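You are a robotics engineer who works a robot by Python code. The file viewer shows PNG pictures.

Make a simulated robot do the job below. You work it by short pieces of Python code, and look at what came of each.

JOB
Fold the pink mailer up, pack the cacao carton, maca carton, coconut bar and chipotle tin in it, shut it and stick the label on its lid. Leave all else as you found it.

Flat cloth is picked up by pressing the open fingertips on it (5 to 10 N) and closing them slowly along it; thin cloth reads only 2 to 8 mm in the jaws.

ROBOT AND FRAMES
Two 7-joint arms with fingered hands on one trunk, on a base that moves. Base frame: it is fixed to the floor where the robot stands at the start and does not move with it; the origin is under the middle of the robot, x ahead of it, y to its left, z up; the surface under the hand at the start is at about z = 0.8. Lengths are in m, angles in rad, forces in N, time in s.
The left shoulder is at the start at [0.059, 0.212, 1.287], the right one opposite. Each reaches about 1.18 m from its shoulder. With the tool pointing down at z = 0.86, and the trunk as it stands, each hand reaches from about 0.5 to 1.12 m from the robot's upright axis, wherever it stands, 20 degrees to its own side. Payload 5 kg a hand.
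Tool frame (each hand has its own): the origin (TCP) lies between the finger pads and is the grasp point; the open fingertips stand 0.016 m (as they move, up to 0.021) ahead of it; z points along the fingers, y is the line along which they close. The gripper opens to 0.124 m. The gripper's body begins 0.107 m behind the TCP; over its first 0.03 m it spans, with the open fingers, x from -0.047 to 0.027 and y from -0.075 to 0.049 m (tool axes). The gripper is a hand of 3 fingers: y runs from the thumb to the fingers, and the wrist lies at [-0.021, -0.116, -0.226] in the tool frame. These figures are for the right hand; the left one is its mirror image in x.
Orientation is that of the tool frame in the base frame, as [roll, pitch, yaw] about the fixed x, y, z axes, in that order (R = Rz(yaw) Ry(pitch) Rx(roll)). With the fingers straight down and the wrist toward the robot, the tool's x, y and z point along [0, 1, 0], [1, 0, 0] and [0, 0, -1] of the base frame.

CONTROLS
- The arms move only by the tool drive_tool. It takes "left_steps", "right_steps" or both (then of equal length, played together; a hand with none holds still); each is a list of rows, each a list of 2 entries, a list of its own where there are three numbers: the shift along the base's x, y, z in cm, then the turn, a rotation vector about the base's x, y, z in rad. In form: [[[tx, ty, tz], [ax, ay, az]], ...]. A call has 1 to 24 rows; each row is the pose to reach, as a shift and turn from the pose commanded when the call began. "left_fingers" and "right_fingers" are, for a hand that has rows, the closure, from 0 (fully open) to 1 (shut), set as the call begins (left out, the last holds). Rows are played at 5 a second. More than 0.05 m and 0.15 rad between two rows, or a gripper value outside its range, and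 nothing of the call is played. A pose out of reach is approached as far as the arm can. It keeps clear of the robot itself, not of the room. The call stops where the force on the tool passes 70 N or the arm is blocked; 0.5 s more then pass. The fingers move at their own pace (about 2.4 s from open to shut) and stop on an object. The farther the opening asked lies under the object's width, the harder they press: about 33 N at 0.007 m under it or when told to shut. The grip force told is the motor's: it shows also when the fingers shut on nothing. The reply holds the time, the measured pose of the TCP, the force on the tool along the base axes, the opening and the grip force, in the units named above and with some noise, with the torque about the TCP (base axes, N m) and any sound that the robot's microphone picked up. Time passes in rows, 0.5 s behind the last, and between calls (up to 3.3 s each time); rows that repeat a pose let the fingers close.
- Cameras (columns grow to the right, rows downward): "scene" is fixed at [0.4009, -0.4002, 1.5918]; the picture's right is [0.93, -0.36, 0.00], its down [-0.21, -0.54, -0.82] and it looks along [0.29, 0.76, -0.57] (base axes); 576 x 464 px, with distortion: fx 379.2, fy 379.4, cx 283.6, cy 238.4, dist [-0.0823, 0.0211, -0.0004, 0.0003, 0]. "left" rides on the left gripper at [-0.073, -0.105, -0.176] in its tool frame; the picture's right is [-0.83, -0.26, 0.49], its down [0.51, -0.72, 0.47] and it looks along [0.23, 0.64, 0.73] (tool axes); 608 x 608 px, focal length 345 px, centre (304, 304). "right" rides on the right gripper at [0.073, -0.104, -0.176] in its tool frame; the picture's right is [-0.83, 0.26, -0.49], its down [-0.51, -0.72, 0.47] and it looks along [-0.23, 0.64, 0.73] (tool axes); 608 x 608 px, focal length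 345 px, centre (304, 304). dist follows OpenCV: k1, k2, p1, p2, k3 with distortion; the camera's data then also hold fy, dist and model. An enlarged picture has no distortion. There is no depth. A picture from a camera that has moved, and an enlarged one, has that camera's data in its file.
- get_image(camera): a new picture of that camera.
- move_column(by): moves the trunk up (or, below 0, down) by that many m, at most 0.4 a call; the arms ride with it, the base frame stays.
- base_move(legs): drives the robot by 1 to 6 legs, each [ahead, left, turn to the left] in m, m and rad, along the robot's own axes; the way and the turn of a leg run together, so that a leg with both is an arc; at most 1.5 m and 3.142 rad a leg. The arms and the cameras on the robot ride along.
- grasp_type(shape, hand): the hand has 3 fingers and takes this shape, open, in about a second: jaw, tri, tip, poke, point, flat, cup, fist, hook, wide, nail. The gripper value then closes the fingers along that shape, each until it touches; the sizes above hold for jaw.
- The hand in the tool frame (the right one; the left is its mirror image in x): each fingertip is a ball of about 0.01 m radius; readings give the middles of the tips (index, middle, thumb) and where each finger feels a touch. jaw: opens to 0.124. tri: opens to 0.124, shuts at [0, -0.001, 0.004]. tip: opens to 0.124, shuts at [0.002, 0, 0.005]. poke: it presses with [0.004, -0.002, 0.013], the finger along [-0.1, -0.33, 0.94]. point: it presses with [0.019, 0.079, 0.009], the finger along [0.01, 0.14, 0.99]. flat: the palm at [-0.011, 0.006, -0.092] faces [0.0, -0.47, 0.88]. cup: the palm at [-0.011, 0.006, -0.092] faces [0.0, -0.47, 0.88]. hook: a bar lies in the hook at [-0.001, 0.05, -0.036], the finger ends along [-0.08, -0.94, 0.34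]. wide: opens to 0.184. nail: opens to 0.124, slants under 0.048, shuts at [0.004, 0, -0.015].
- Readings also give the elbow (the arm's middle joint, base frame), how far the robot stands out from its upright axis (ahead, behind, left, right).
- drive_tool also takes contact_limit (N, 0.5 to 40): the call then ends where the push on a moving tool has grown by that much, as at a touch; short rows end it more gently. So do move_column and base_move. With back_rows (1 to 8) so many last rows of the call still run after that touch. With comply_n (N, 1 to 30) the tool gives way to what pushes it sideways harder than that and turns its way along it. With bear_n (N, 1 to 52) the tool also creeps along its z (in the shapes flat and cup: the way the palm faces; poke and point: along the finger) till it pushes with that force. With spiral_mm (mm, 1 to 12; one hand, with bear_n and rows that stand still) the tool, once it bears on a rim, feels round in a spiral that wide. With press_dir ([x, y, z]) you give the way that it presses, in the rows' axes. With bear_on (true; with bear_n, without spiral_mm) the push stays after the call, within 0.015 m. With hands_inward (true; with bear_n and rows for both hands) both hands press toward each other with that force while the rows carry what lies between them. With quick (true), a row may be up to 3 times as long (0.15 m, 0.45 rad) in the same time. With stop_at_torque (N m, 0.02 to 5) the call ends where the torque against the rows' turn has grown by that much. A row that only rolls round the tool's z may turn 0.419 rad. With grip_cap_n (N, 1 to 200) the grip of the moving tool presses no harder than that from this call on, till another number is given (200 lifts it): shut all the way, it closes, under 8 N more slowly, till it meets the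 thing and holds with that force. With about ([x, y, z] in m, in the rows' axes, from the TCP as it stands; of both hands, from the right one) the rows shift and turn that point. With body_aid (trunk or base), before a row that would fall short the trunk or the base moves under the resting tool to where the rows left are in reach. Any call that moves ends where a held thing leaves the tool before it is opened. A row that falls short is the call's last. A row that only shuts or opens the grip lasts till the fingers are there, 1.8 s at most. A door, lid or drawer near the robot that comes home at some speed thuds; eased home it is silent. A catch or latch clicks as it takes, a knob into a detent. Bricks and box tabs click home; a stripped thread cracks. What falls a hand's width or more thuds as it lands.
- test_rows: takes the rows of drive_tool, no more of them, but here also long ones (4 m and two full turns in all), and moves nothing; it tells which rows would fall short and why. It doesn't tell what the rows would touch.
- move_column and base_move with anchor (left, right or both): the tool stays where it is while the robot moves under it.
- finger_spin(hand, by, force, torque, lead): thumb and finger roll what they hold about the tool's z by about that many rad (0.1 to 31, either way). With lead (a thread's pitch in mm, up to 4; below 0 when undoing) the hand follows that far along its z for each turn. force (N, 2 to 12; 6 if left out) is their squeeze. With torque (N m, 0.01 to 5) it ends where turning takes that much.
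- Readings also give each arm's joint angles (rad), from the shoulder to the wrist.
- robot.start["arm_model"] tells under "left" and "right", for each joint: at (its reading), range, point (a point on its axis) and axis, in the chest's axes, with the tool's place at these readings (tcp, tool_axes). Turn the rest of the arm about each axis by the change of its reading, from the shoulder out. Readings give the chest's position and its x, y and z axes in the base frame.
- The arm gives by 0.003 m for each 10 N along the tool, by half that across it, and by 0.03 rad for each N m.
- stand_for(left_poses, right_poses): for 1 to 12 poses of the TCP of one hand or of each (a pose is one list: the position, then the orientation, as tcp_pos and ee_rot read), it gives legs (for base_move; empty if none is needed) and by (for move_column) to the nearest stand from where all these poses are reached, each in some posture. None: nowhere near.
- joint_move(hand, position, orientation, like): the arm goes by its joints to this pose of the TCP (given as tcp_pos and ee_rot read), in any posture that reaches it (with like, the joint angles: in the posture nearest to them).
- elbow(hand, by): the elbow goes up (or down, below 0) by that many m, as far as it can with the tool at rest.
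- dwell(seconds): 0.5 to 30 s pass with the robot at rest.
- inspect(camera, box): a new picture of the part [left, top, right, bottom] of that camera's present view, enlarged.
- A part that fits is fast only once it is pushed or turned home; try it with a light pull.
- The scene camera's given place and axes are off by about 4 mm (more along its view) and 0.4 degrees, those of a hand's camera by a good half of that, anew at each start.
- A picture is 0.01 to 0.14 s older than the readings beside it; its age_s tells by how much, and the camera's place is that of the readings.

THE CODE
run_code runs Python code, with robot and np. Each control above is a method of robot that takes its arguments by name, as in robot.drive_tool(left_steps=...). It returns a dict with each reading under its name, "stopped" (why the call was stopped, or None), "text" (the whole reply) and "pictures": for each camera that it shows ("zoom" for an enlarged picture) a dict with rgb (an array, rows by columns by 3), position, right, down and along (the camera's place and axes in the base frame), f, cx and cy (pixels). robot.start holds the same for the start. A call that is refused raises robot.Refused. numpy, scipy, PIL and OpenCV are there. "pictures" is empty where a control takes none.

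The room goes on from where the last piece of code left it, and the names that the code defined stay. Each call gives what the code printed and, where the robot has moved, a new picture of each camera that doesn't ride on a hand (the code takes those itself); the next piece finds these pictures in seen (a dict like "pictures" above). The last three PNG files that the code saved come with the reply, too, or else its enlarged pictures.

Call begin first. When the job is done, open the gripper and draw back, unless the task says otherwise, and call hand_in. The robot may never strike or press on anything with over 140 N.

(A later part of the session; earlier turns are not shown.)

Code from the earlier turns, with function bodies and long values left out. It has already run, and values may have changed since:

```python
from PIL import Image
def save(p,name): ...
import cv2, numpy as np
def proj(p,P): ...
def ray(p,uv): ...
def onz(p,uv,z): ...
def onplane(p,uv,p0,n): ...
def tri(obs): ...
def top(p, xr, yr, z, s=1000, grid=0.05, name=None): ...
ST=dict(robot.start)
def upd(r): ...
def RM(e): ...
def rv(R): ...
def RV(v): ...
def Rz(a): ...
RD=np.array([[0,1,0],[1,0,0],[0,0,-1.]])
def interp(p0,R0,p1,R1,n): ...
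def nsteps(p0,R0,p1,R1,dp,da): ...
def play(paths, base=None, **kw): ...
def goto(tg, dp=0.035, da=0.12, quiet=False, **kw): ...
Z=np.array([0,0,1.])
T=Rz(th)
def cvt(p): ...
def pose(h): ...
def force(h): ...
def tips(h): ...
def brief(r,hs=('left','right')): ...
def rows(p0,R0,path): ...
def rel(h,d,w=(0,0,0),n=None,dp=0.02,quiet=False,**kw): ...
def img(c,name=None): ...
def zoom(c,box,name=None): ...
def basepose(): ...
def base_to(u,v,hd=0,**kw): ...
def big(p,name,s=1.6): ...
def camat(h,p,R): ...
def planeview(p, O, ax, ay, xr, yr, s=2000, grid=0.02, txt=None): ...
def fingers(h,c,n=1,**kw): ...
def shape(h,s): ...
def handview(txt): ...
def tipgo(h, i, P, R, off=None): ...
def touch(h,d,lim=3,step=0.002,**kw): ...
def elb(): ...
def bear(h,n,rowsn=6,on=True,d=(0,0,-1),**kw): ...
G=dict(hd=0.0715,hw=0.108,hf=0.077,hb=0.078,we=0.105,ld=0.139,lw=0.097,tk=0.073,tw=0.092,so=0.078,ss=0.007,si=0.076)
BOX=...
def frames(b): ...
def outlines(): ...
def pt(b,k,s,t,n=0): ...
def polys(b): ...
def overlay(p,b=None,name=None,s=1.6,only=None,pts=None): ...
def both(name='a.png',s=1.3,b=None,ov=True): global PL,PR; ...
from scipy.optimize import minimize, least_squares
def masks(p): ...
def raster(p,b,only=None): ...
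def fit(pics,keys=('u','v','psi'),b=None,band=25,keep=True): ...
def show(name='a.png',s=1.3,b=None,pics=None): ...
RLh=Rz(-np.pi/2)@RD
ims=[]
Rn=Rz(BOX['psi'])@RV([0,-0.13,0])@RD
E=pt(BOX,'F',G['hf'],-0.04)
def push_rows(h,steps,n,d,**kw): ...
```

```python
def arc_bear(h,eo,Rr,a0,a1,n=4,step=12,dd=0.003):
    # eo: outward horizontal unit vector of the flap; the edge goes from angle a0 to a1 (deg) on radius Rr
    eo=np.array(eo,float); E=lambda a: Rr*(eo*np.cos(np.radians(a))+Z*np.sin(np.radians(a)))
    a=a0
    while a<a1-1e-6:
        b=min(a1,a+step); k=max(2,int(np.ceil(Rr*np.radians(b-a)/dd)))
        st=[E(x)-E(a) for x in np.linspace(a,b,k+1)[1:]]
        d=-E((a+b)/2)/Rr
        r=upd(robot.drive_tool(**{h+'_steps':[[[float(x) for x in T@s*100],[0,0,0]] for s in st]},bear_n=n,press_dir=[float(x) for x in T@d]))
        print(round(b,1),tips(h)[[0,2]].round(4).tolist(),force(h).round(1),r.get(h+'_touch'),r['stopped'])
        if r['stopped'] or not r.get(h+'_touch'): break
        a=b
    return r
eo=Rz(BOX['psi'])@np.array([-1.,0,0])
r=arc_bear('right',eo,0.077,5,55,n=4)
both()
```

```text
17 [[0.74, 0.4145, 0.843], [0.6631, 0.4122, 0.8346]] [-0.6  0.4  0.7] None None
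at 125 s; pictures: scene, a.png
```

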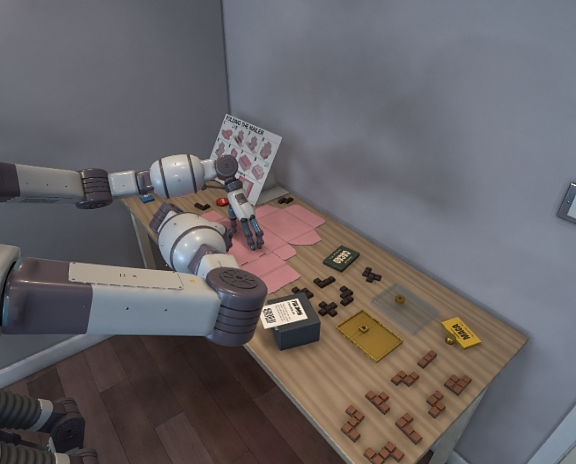

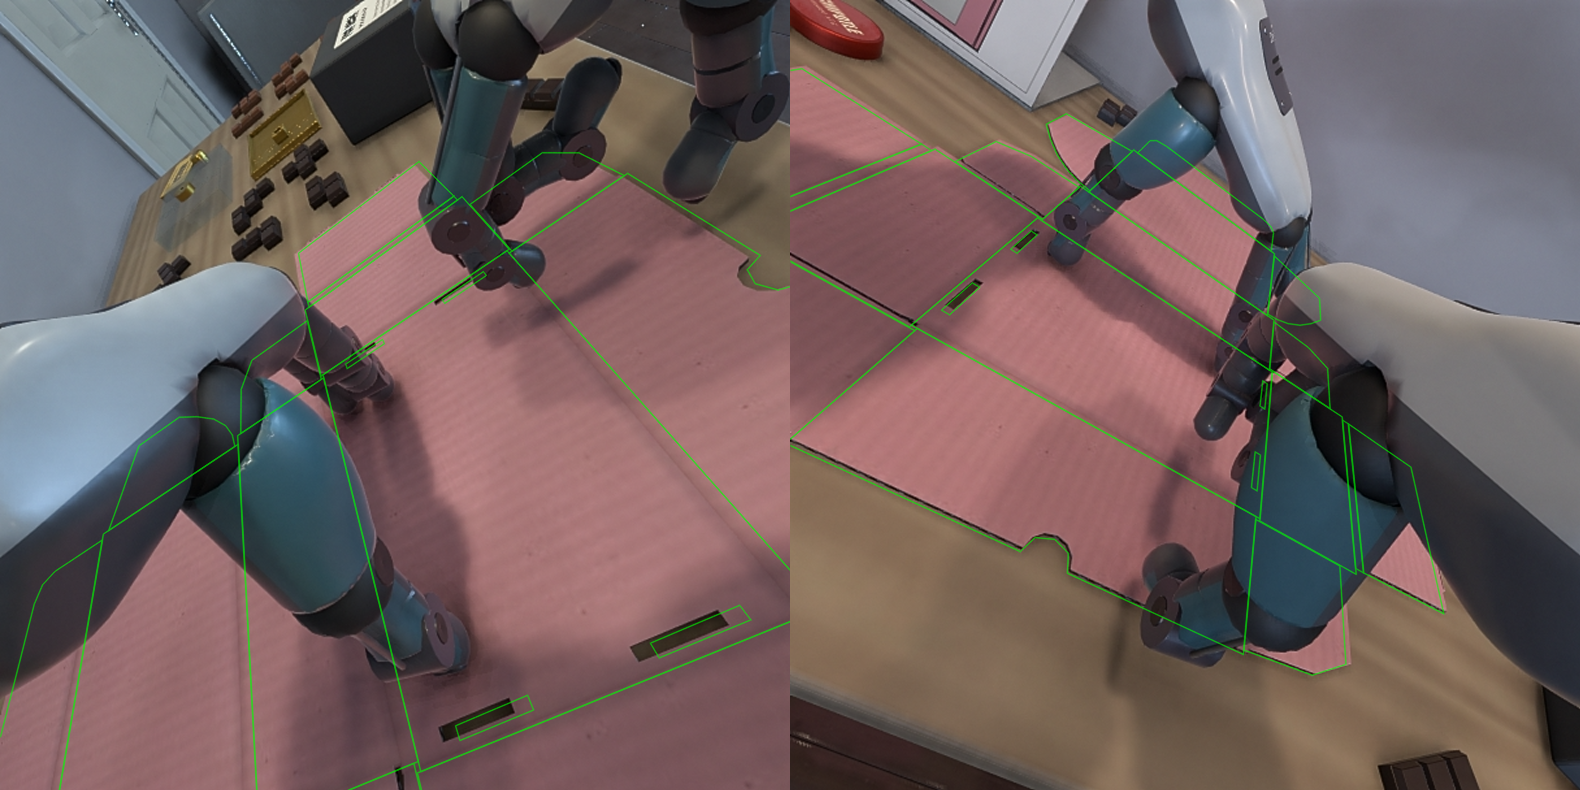

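```python
r=goto({'right':([0.665,0.41,0.88],Rn)})
PL=img('left');PR=img('right'); fit([PL,PR])
r=bear('left',20)
def nail_seat(h,i,E,din,Rn,zc=0.8135,fmax=7,back=0.010):
    din=np.array(din,float); P=np.array([E[0],E[1],zc+0.008])-din*back
    goto({h:(tipgo(h,i,P+[0,0,0.012],Rn),Rn)},quiet=True); goto({h:(tipgo(h,i,P,Rn),Rn)},quiet=True)
    r=touch(h,[0,0,-0.014],lim=3,quiet=True); print('table',tips(h)[i],r.get(h+'_touch'))
    for k in range(9):
        r=rel(h,din*0.0025,n=3,quiet=True); f=force(h); print(tips(h)[i].round(4),f.round(1),r.get(h+'_touch'))
        if f@din<-fmax+1.5: return True
    return False
eo=Rz(BOX['psi'])@np.array([-1.,0,0])
Rn=Rz(BOX['psi'])@RV([0,-0.13,0])@RD
ok=nail_seat('right',2,pt(BOX,'F',G['hf'],-0.035),-eo,Rn,fmax=7)
if ok: r=arc_bear('right',eo,0.077,0,48,n=8,step=8,dd=0.002)
both()
```

```text
t=127.5 stopped=None
  right p [0.6659 0.4083 0.8816] z [ 0.13  0.01 -0.99] y [0.99 0.04 0.13] F [0.5 0.8 0. ] w 0.0580 gf 0.1
  + left_still pressing with: 12
  + left_touch: [None, [0.0115, 0.0751, 0.0156], None]
fit {'u': 0.8041, 'v': 0.4584, 'psi': 0.0361}
t=129.6 stopped=None
  left p [0.8436 0.4679 0.816 ] z [ 0.01 -0.03 -1.  ] y [ 0.01 -1.    0.03] F [ 1.6  3.7 20.5] w 0.1145 gf 0.0
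  + left_mean force: [1.0, 2.09, 18.03]
  + left_still pressing with: 20
  + left_touch: [None, [0.0111, 0.0759, 0.0151], [-0.0034, -0.0759, 0.0112]]
  + right_mean force: [0.0, 0.18, -0.19]
table [0.6479 0.42   0.8128] None
[0.6476 0.4203 0.8135] [-0.8  0.2  1.4] [None, None, [-0.0037, -0.0375, 0.0047]]
[0.6526 0.4214 0.8134] [-0.4  1.1  1.4] [None, None, [-0.0033, -0.0371, 0.006]]
[0.6549 0.4214 0.8144] [ 0.  -0.6  0.4] None
[0.6556 0.4218 0.8123] [-2.5  0.   0.8] [None, None, [-0.0005, -0.0375, 0.0056]]
[0.6563 0.4201 0.8122] [-8.9  1.   0.8] [None, None, [-0.0029, -0.0383, 0.0059]]
8 [[0.7341, 0.4237, 0.8315], [0.6563, 0.4213, 0.8236]] [-9.2 -0.2 -0.1] [None, None, [-0.0036, -0.0372, 0.0047]] None
16 [[0.7369, 0.4225, 0.8413], [0.6591, 0.4201, 0.8313]] [-8.8 -1.2 -1.1] [None, None, [-0.0028, -0.0375, 0.0053]] None
24 [[0.7378, 0.4233, 0.8528], [0.66, 0.4204, 0.8449]] [-10.5  -1.1  -0.3] [None, None, [-0.004, -0.0368, 0.0048]] None
32 [[0.7552, 0.4222, 0.8602], [0.6775, 0.4188, 0.8515]] [0.1 0.5 0.3] None None
at 148 s; pictures: scene, a.png
```

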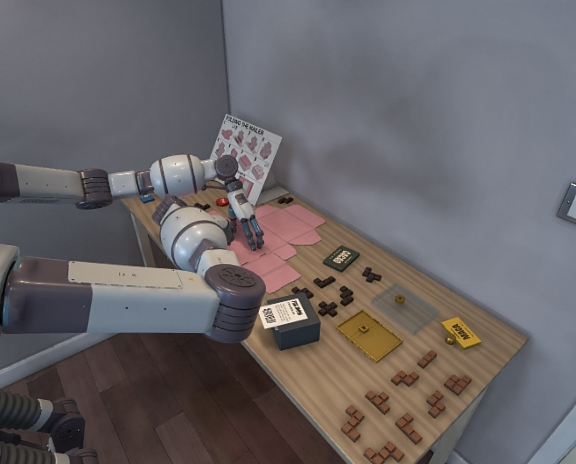

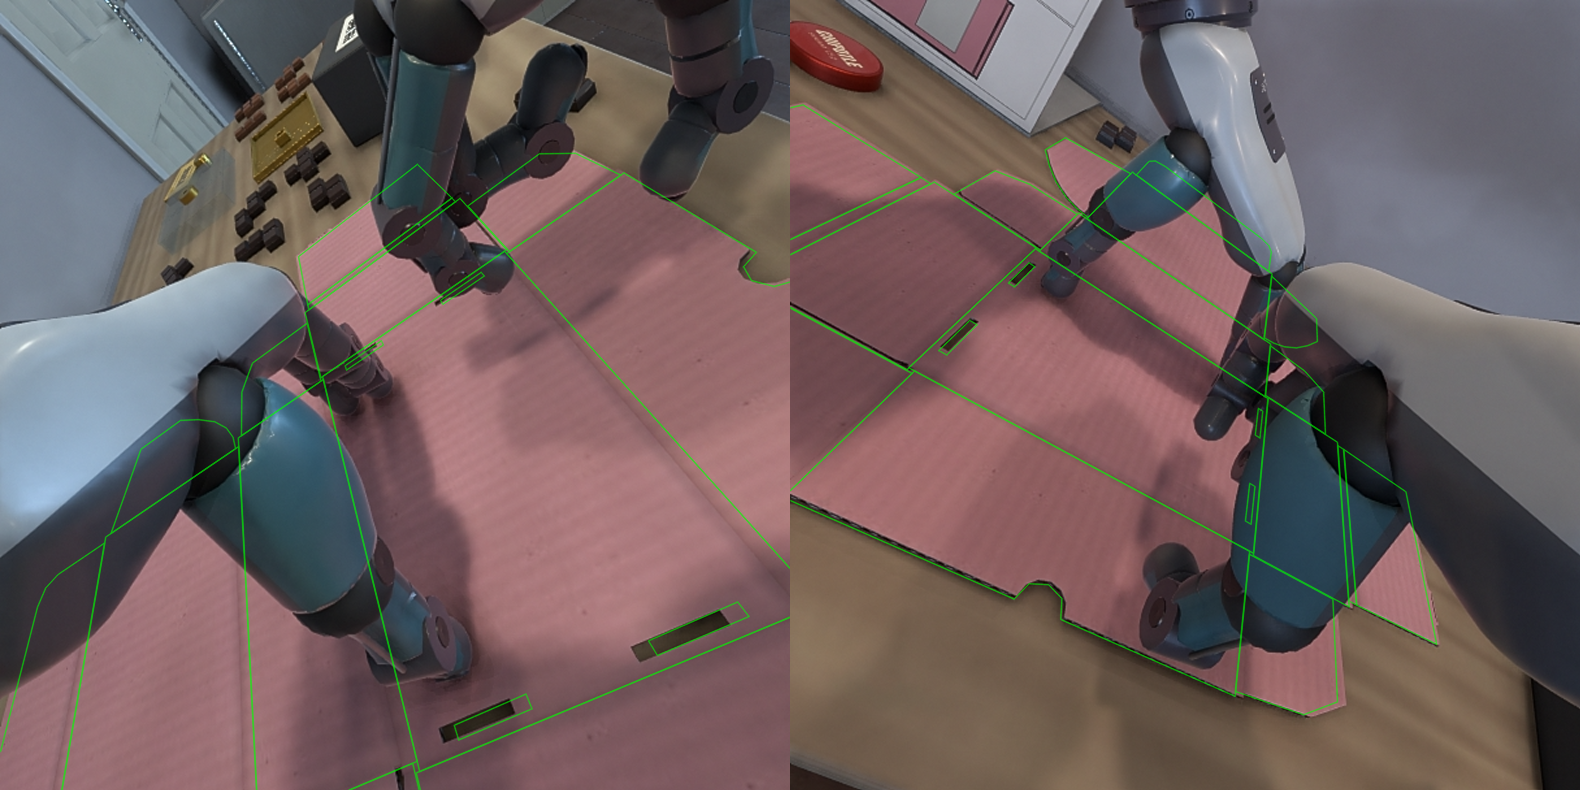

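```python
r=goto({'right':([0.665,0.41,0.88],Rn)})
PL=img('left');PR=img('right'); fit([PL,PR],keys=('u','v','psi','F'))
r=bear('left',26)
eo=Rz(BOX['psi'])@np.array([-1.,0,0])
Rn=Rz(BOX['psi'])@RV([0,-0.13,0])@RD
E=pt(BOX,'F',G['hf'],-0.03); print(E)
zoom('right',[100,300,300,500],'b.png')
show()
```

```text
t=150.6 stopped=None
  right p [0.6616 0.409  0.8783] z [ 0.13  0.01 -0.99] y [0.99 0.04 0.13] F [-0.9  0.7 -0.3] w 0.0577 gf 0.1
  + left_still pressing with: 20
  + left_touch: [None, [0.0111, 0.0746, 0.0158], [-0.0059, -0.0779, 0.0113]]
fit {'u': 0.805, 'v': 0.4578, 'psi': 0.0359, 'F': 1.9763}
t=154.6 stopped=None
  left p [0.844  0.4679 0.8165] z [ 0.01 -0.03 -1.  ] y [ 0.01 -1.    0.03] F [ 2.8  1.6 25.9] w 0.1113 gf 0.1
  + left_mean force: [2.78, 2.36, 24.53]
  + left_still pressing with: 26
  + left_touch: [None, [0.0112, 0.0741, 0.0153], [-0.0064, -0.078, 0.0109]]
  + right_mean force: [0.1, -0.12, 0.14]
[0.6577 0.4225 0.8048]
at 155 s; pictures: scene, b.png, a.png
```

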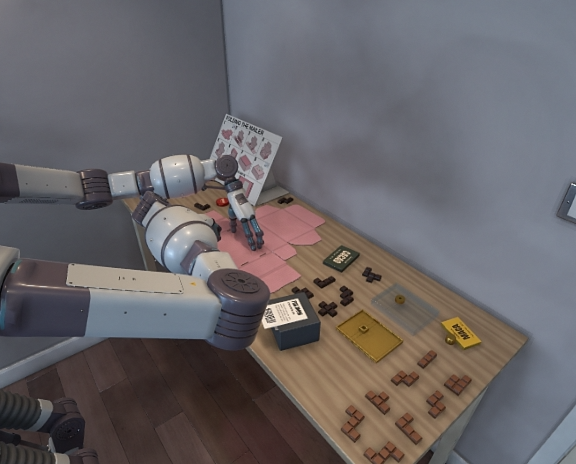

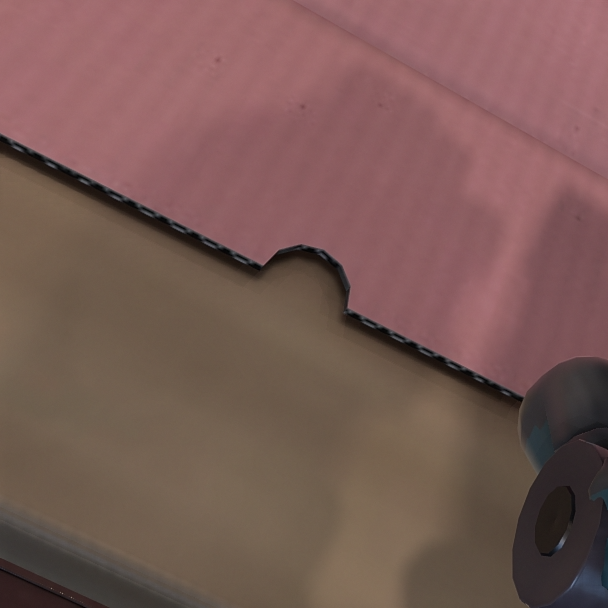

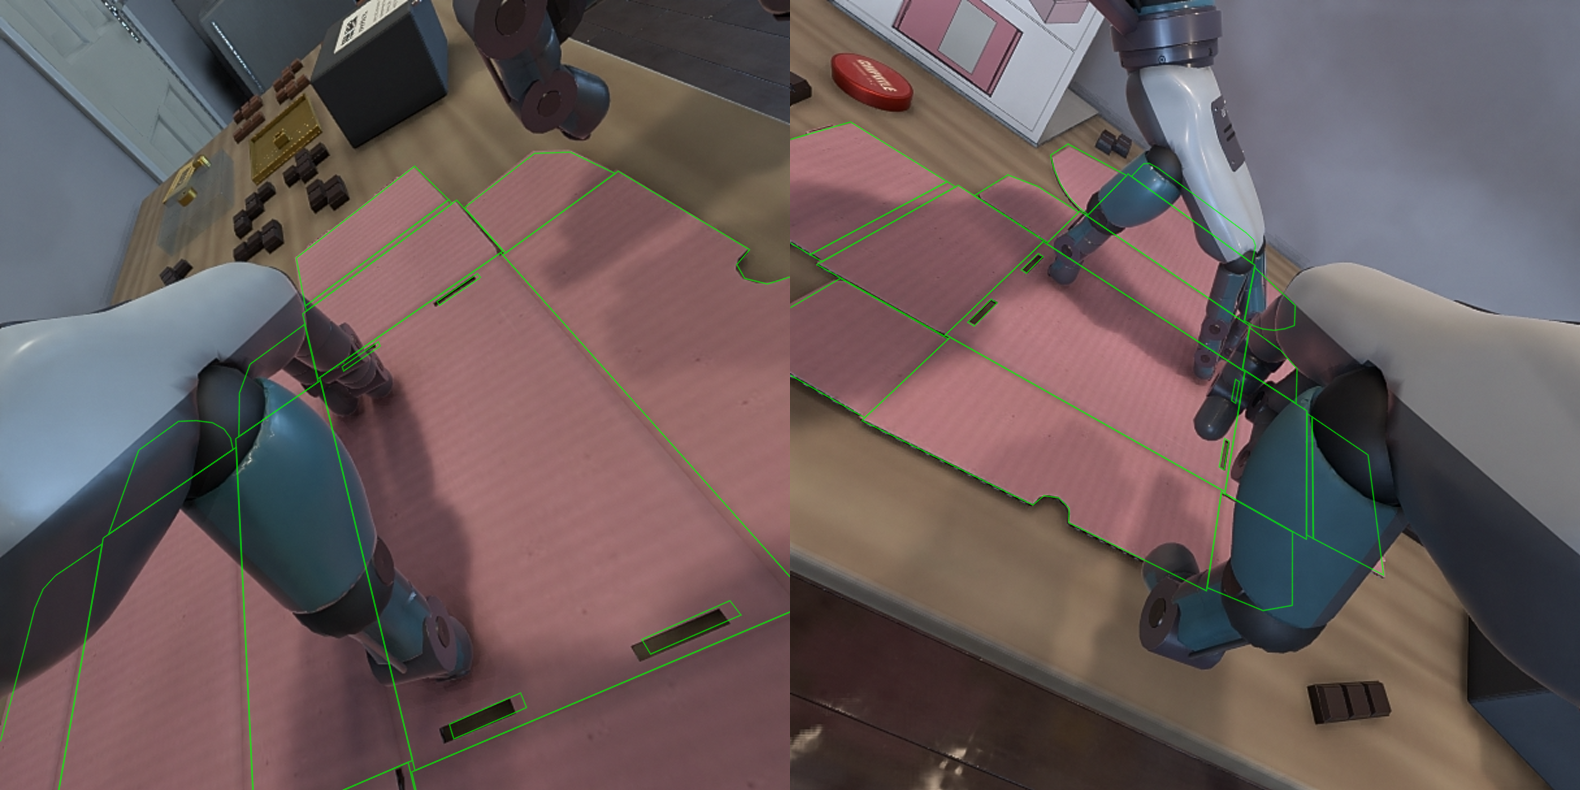

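```python
ok=nail_seat('right',2,E,-eo,Rn,fmax=8)
if ok:
    r=arc_bear('right',eo,0.077,0,16,n=8,step=8,dd=0.002)
    if r.get('right_touch'): r=arc_bear('right',eo,0.077,16,48,n=13,step=8,dd=0.002)
both()
```

```text
table [0.6469 0.4242 0.8128] [None, None, [-0.0032, -0.0376, 0.0055]]
[0.6507 0.426  0.8136] [ 0.9 -0.1  3.2] [None, None, [-0.0034, -0.0367, 0.0051]]
[0.6497 0.4266 0.8127] [-2.1 -0.6  3.6] [None, None, [-0.0031, -0.0383, 0.0052]]
[0.6515 0.4266 0.812 ] [-3.2 -1.4  4.4] [None, None, [-0.0008, -0.0357, 0.0025]]
[0.6559 0.4267 0.8143] [-5.1 -1.   4.8] [None, None, [-0.0021, -0.0381, 0.0047]]
[0.6558 0.425  0.8133] [-9.5 -1.5  4.9] [None, None, [-0.0033, -0.0386, 0.0041]]
8 [[0.7346, 0.4274, 0.8308], [0.6571, 0.425, 0.8219]] [-11.7  -0.8   0.5] [None, None, [-0.0033, -0.0371, 0.0045]] None
16 [[0.7365, 0.4289, 0.8408], [0.6594, 0.4266, 0.8326]] [-8.5 -1.1 -0.5] [None, None, [-0.0037, -0.0374, 0.0053]] None
24 [[0.741, 0.4283, 0.8514], [0.6626, 0.426, 0.8413]] [-14.7  -2.3   1.4] [None, None, [-0.0041, -0.0387, 0.0058]] None
32 [[0.7442, 0.428, 0.8616], [0.6661, 0.4255, 0.8533]] [-13.2  -1.    4.7] [None, None, [-0.0041, -0.0373, 0.0047]] None
40 [[0.7512, 0.4292, 0.8715], [0.673, 0.4268, 0.8632]] [-14.2  -1.1   6.6] [None, None, [-0.0042, -0.0379, 0.0065]] None
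48 [[0.7595, 0.4299, 0.88], [0.6823, 0.4277, 0.8735]] [-10.8  -1.2   6.8] [None, None, [-0.0028, -0.0358, 0.0042]] None
at 179 s; pictures: scene, a.png
```

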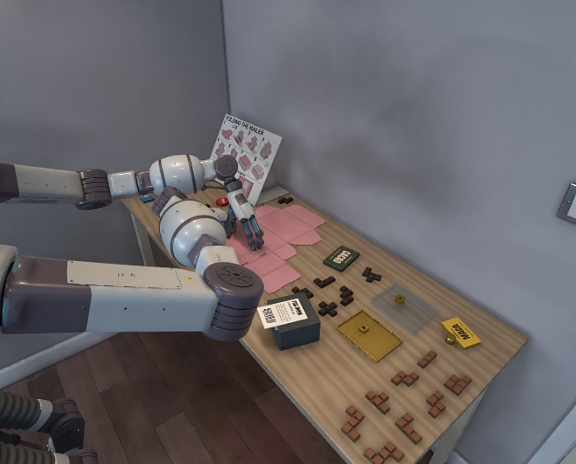

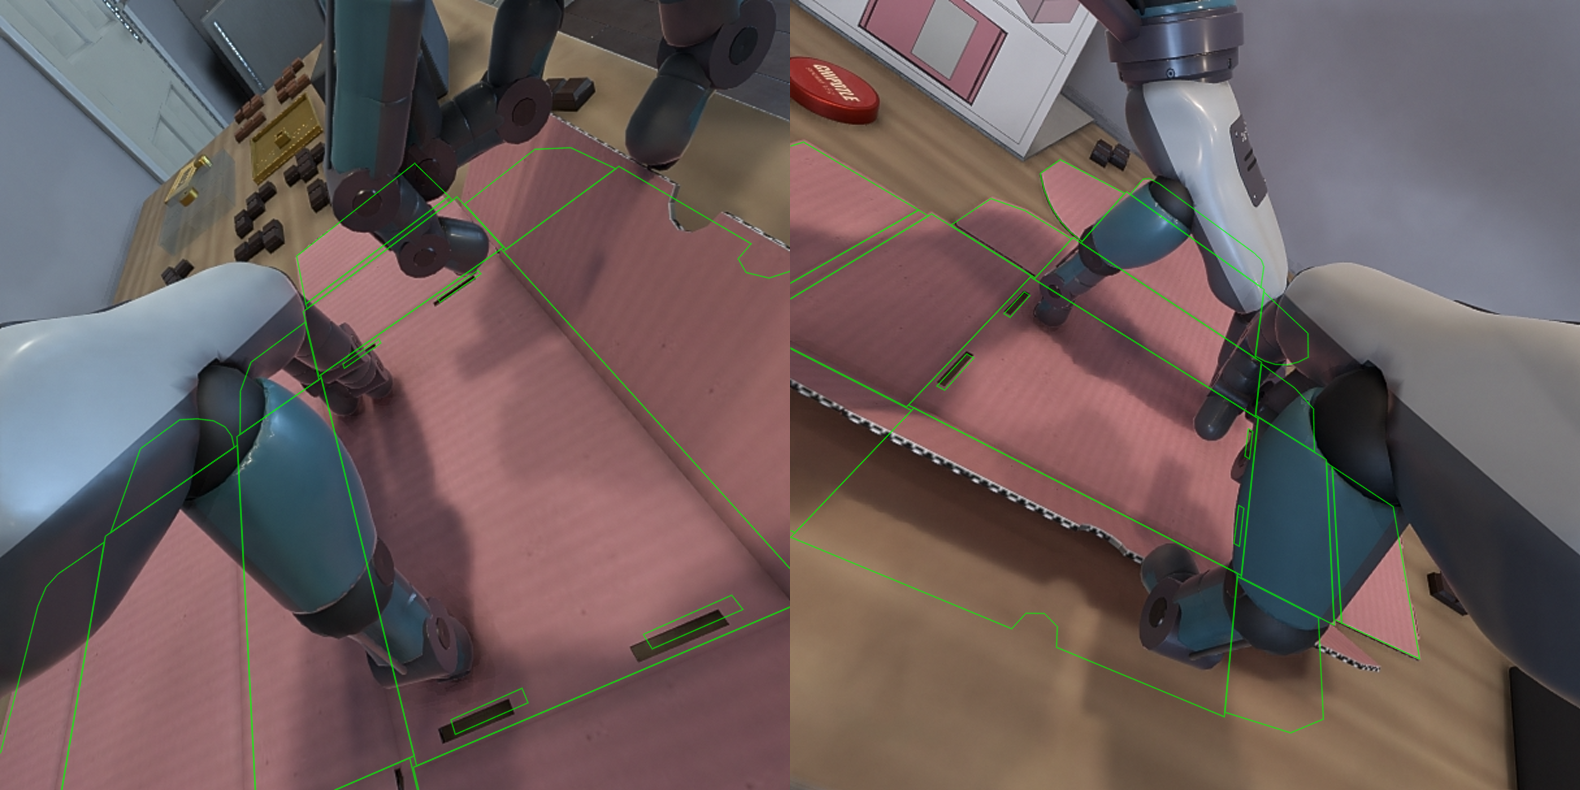

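```python
r=rel('right',eo*0.02+Z*0.012,n=5)
r=goto({'right':([0.64,0.39,0.91],Rn)})
r=bear('left',14)
BOX['F']=20
PL=img('left');PR=img('right'); fit([PL,PR],keys=('u','v','psi','F')); show()
```

```text
t=182.3 stopped=None
  right p [0.7049 0.4256 0.8771] z [ 0.14  0.   -0.99] y [0.99 0.03 0.14] F [-0.8  0.6 -0.3] w 0.0580 gf 0.1
  + left_still pressing with: 26
  + left_touch: [None, [0.0108, 0.0758, 0.0153], [-0.007, -0.0775, 0.0113]]
t=183.6 stopped=None
  right p [0.6403 0.3903 0.9105] z [ 0.14  0.01 -0.99] y [0.99 0.04 0.14] F [ 0.2 -0.7  0.1] w 0.0580 gf 0.0
  + left_still pressing with: 26
  + left_touch: [None, [0.0111, 0.0755, 0.0156], [-0.0067, -0.0778, 0.0105]]
t=185.1 stopped=None
  left p [0.8449 0.4699 0.817 ] z [ 0.01 -0.02 -1.  ] y [ 0.01 -1.    0.02] F [ 3.   0.3 14.9] w 0.1115 gf 0.1
  + left_mean force: [2.12, 1.87, 16.83]
  + left_still pressing with: 14
  + left_touch: [None, [0.0108, 0.0761, 0.0164], [-0.0049, -0.0762, 0.0114]]
  + right_mean force: [-0.15, -0.25, -0.1]
fit {'u': 0.8077, 'v': 0.4587, 'psi': 0.0346, 'F': 27.8062}
at 186 s; pictures: scene, a.png
```

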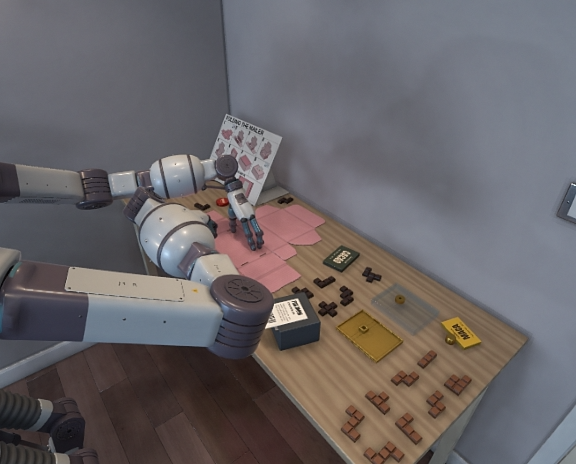

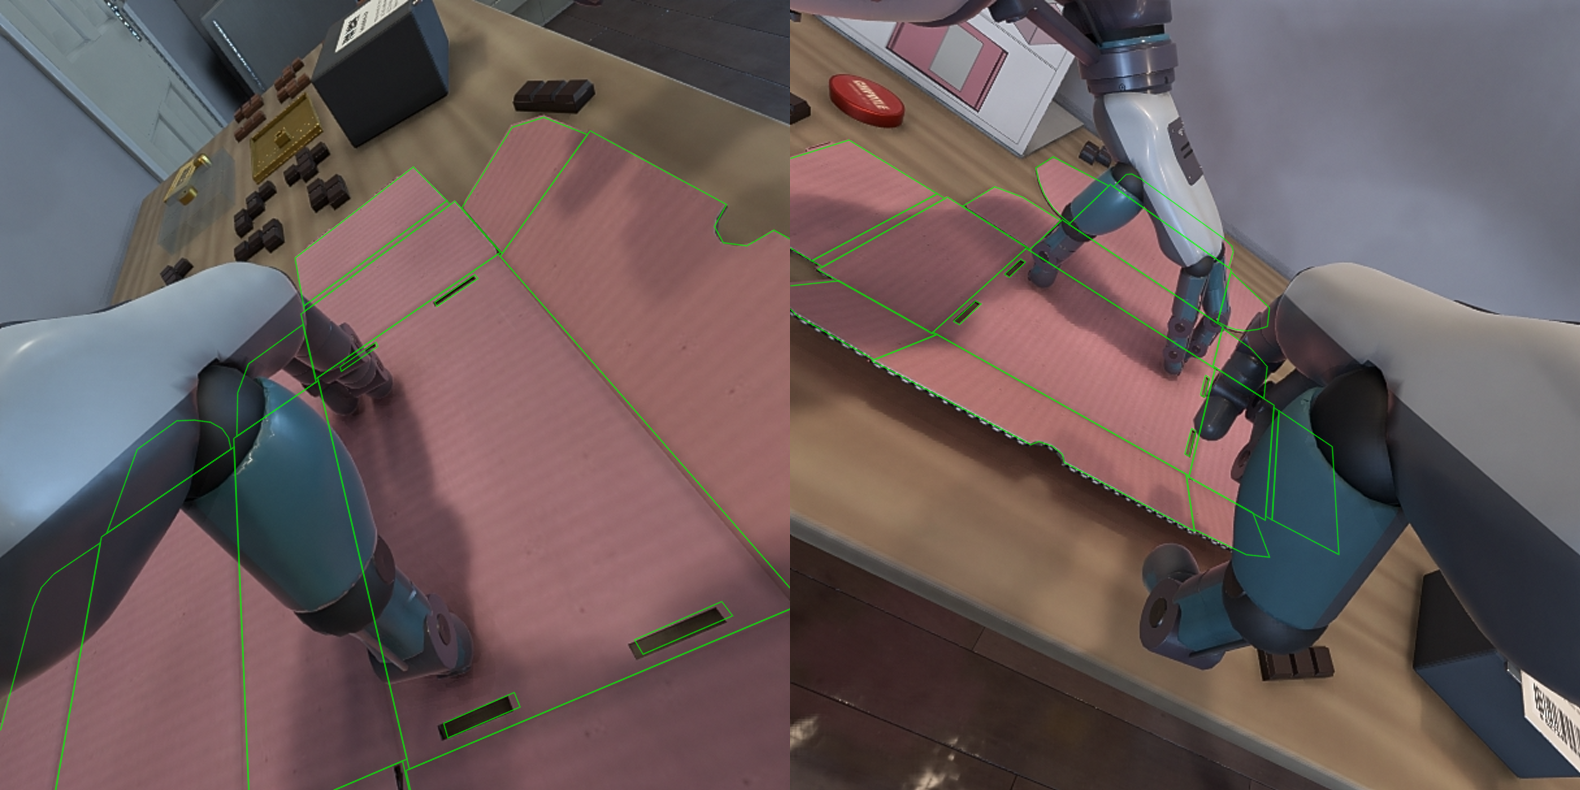

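```python
def frame(z,y):
    z=np.array(z,float);z/=np.linalg.norm(z);y=np.array(y,float);y-=z*(y@z);y/=np.linalg.norm(y)
    return np.stack([np.cross(y,z),y,z],1)
def test(tg):
    a={h+'_steps':rows(*pose(h),[(np.array(p,float),R) for p,R in path]) for h,path in tg.items()}
    r=robot.test_rows(**a); print(r['text'][:600]); return r
r=rel('left',[0,0,0.07],quiet=True)
r=goto({'right':([0.70,0.25,0.98],RD)}); shape('right','jaw'); fingers('right',0,3)
al=np.radians(50); RB=frame([0,np.sin(al),-np.cos(al)],[1,0,0])
test({'right':[([0.93,0.24,0.90],RB),([0.93,0.32,0.84],RB),([0.85,0.33,0.94],RB),([0.74,0.33,0.95],RB)]})
r=goto({'right':([0.88,0.20,0.95],RB)}); elb()
Pw=pt(BOX,'F',0.058,0.0); print(Pw)
RLh=Rz(-np.pi/2+BOX['psi'])@RD
r=goto({'left':([Pw[0]-0.004,Pw[1]+0.02,0.89],RLh)}); elb(); print(tips('left'))
both()
```

```text
t=191.2 stopped=None
  right p [0.6999 0.2491 0.982 ] z [ 0. -0. -1.] y [1. 0. 0.] F [-0.6  0.5  0.4] w 0.0580 gf 0.0
every row is in reach
right fingertips at the last pose, as now bent (base frame): [[0.676, 0.562, 0.955], [0.681, 0.548, 0.936], [0.541, 0.513, 0.951]]
t=195.6 stopped=None
  right p [0.8788 0.2009 0.9506] z [-0.01  0.77 -0.64] y [ 1.    0.01 -0.  ] F [-0.2 -0.7 -0.5] w 0.1170 gf 0.1
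elbows [0.449 0.724 1.067] [ 0.392 -0.226  1.095]
[0.685  0.4544 0.8292]
t=198.0 stopped=None
  left p [0.6819 0.4745 0.889 ] z [ 0. -0. -1.] y [ 0.02 -1.    0.  ] F [ 0.5 -0.1  0.4] w 0.1228 gf 0.1
elbows [0.332 0.834 1.042] [ 0.391 -0.227  1.097]
[[0.6751 0.4057 0.8842]
 [0.6988 0.4044 0.8839]
 [0.6807 0.5469 0.8873]]
at 199 s; pictures: scene, a.png
```

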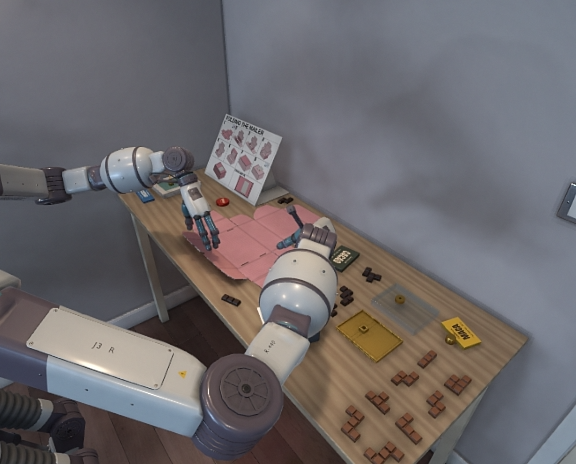

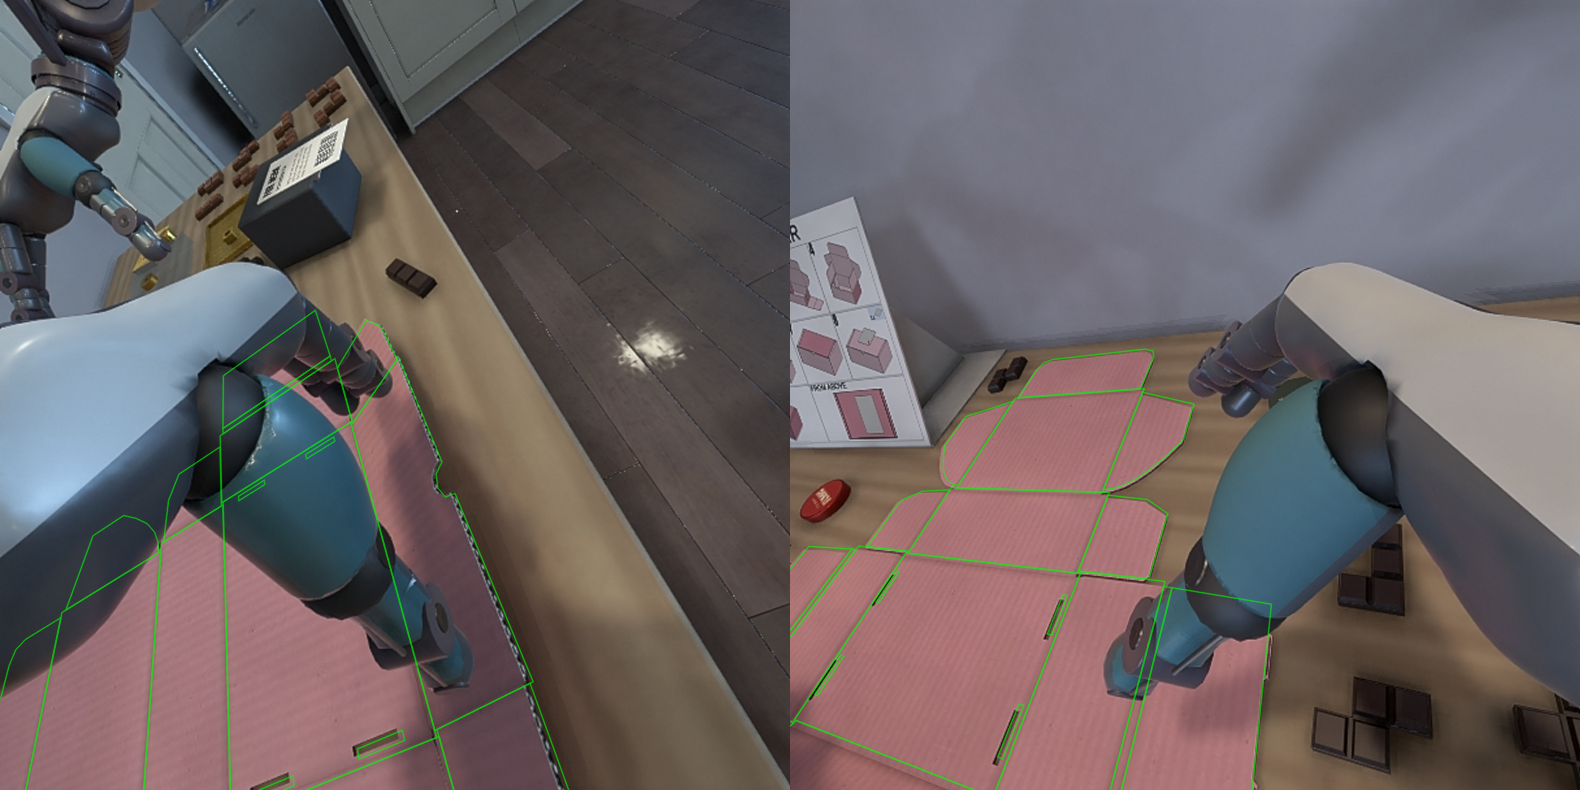

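```python
p,R=pose('left')
r=goto({'left':([0.686,0.465,0.86],RLh)})
r=rel('left',[-0.003,0,-0.040],n=20,contact_limit=9); print(tips('left'))
PL=img('left');PR=img('right')
def tipped(b,deg,F):
    # base turned about its front crease
    q=dict(b); a=np.radians(deg); Rp=Rz(b['psi'])
    C=np.array([b['u'],b['v'],b['z']])-Rp@np.array([G['hd'],0,0])
    O=C+Rp@np.array([G['hd']*np.cos(a),0,G['hd']*np.sin(a)])
    q.update(u=O[0],v=O[1],z=O[2],tilt=[0,-a,0],F=F); return q
B1=tipped(BOX,22,22); show(b=B1)
```

```text
t=201.4 stopped=None
  left p [0.6859 0.464  0.8604] z [-0.   -0.01 -1.  ] y [ 0.04 -1.    0.01] F [-0.8 -0.4  0.1] w 0.1228 gf 0.0
t=206.0 stopped=None
  left p [0.6806 0.465  0.824 ] z [ 0.   -0.01 -1.  ] y [ 0.04 -1.    0.01] F [-0.1  0.3  2.8] w 0.1216 gf 0.1
  + left_touch: [None, [0.0095, 0.0748, 0.0159], None]
[[0.6758 0.3959 0.8212]
 [0.6997 0.3941 0.8192]
 [0.6779 0.5374 0.8218]]
at 207 s; pictures: scene, a.png
```

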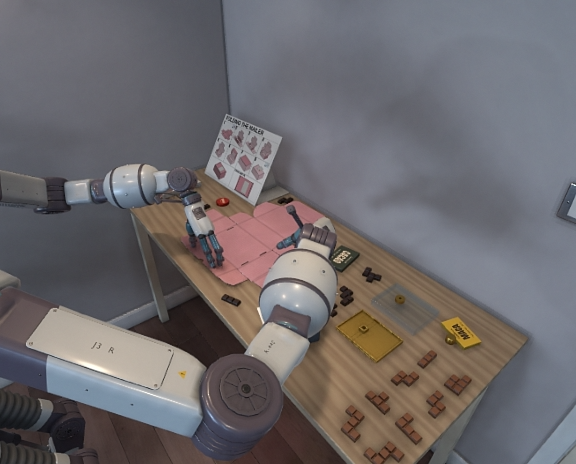

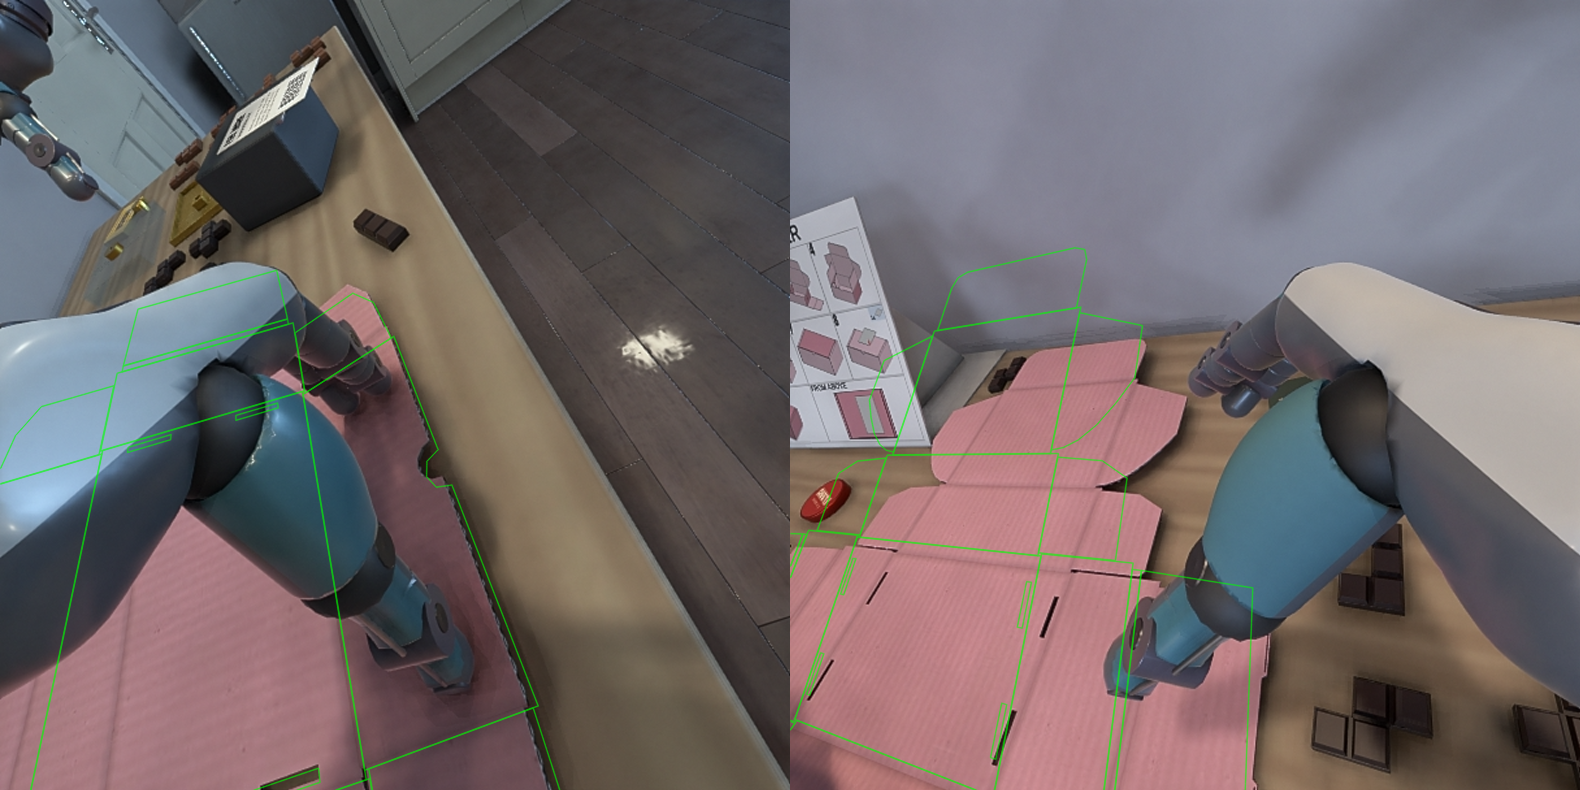

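```python
r=rel('left',[0,0,-0.012],n=10,contact_limit=6); print(tips('left'))
PL=img('left');PR=img('right')
def fit_tip(pics,b,x0):
    W=[]
    for p in pics:
        pink,tab=masks(p); W.append((~pink).astype(np.float32)*(cv2.GaussianBlur(p['rgb'],(0,0),1).astype(int).sum(2)>0)*np.where(tab,1,0.3)-pink)
    def mk(x):
        q=dict(b); q['u']+=x[3]*0.002; q=tipped(q,x[0],x[0]); q['B']=x[1]; q['Lid']=x[2]; return q
    cost=lambda x: sum(float((raster(p,mk(x))*w).sum()) for p,w in zip(pics,W))
    x=np.array(x0,float)
    x=minimize(cost,x,method='Nelder-Mead',options=dict(initial_simplex=np.vstack([x,x+2*np.eye(4)]),xatol=0.05,fatol=1,maxfev=400)).x
    print(x); return mk(x)
B1=fit_tip([PR],BOX,[12,-2,-1,0]); show(b=B1)
print(pt(B1,'DR',0.069,0.062),pt(B1,'DR',0.069,0.11))
```

```text
t=211.2 stopped=stopped in row 10 (left hand): the force on the tool changed by as much as was asked; the commanded pose now lies on the row's line, as far along as the tool got
  left p [0.6811 0.4651 0.8184] z [ 0.   -0.02 -1.  ] y [ 0.04 -1.    0.02] F [0.1 1.  4.3] w 0.1152 gf 0.0
  + left_touch: [None, [0.0131, 0.0757, 0.0158], None]
  + stopped in row 10 (left hand): the force on the tool changed by as much as was asked; the commanded pose now lies on the row's line, as far along as the tool got
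[[0.6741 0.3933 0.815 ]
 [0.6996 0.3944 0.8151]
 [0.6781 0.5369 0.8156]]
[ 1.5888 -2.8455  0.5632 -2.5708]
[1.0196 0.3001 0.8036] [1.0675 0.3017 0.803 ]
at 212 s; pictures: scene, a.png
```

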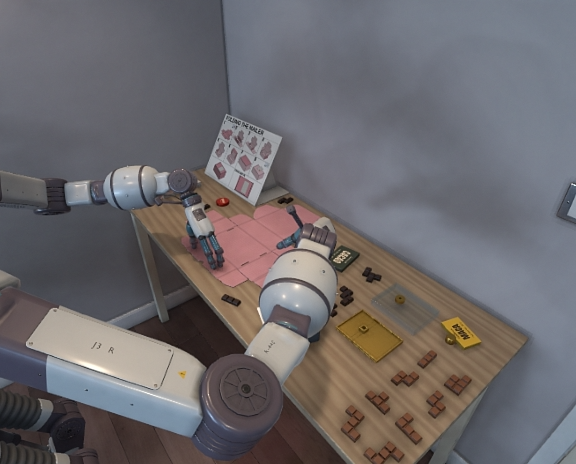

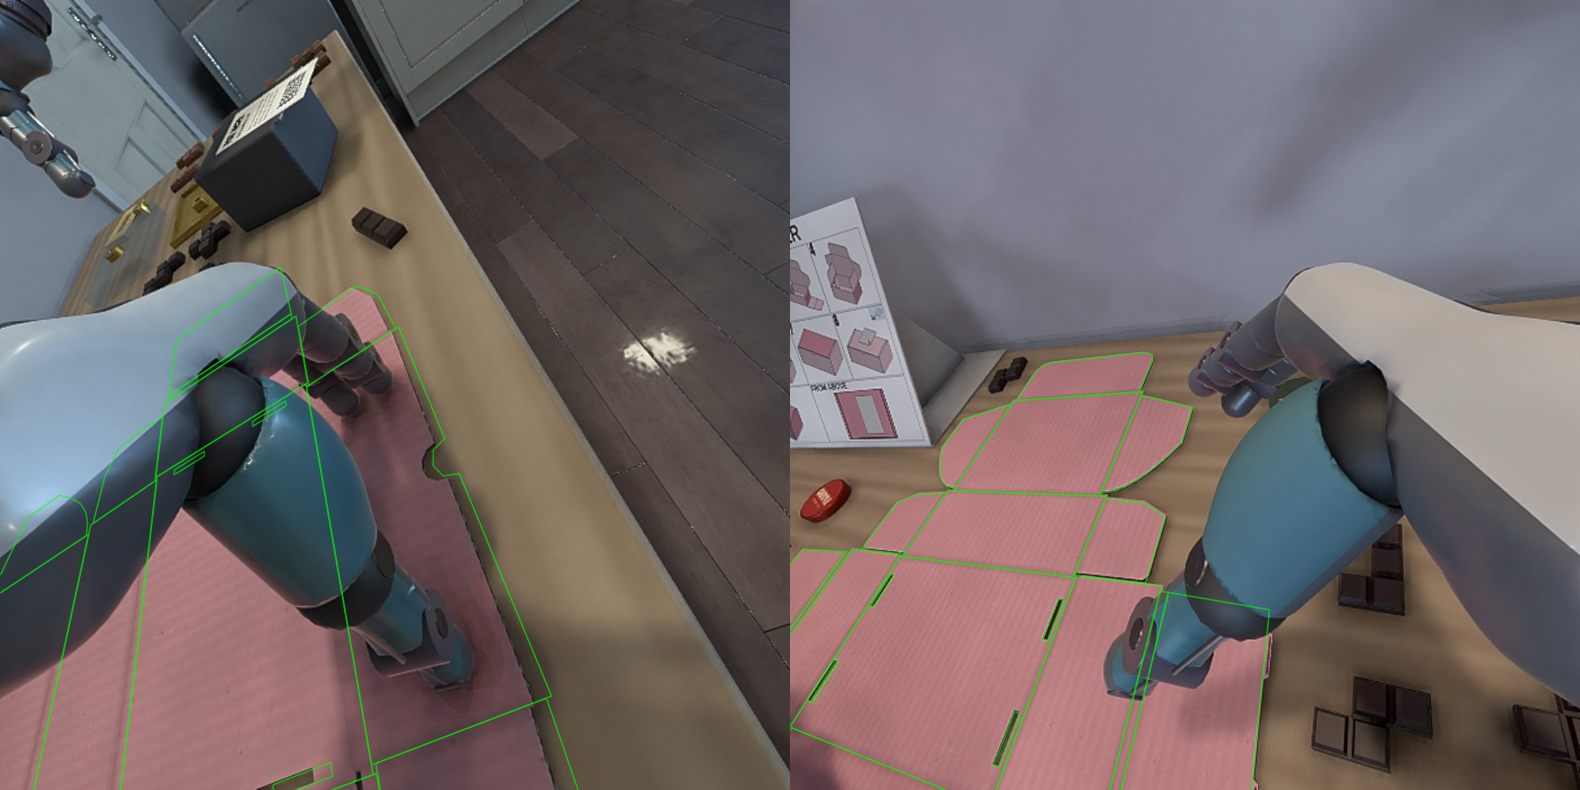

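```python
r=rel('left',[0,0,0.08],n=10)
BOX['F']=15
PL=img('left');PR=img('right'); fit([PL,PR],keys=('u','v','psi','F')); show()
r=upd(robot.dwell(seconds=10))
PL=img('left');PR=img('right'); fit([PL,PR],keys=('F',))
```

```text
t=216.7 stopped=None
  left p [0.6823 0.4649 0.8961] z [ 0. -0. -1.] y [ 0.04 -1.    0.  ] F [-0.2  0.5 -0.2] w 0.1214 gf 0.1
fit {'u': 0.8035, 'v': 0.4586, 'psi': 0.0364, 'F': 15.0018}
fit {'F': 15.4706}
at 230 s; pictures: scene, a.png
```

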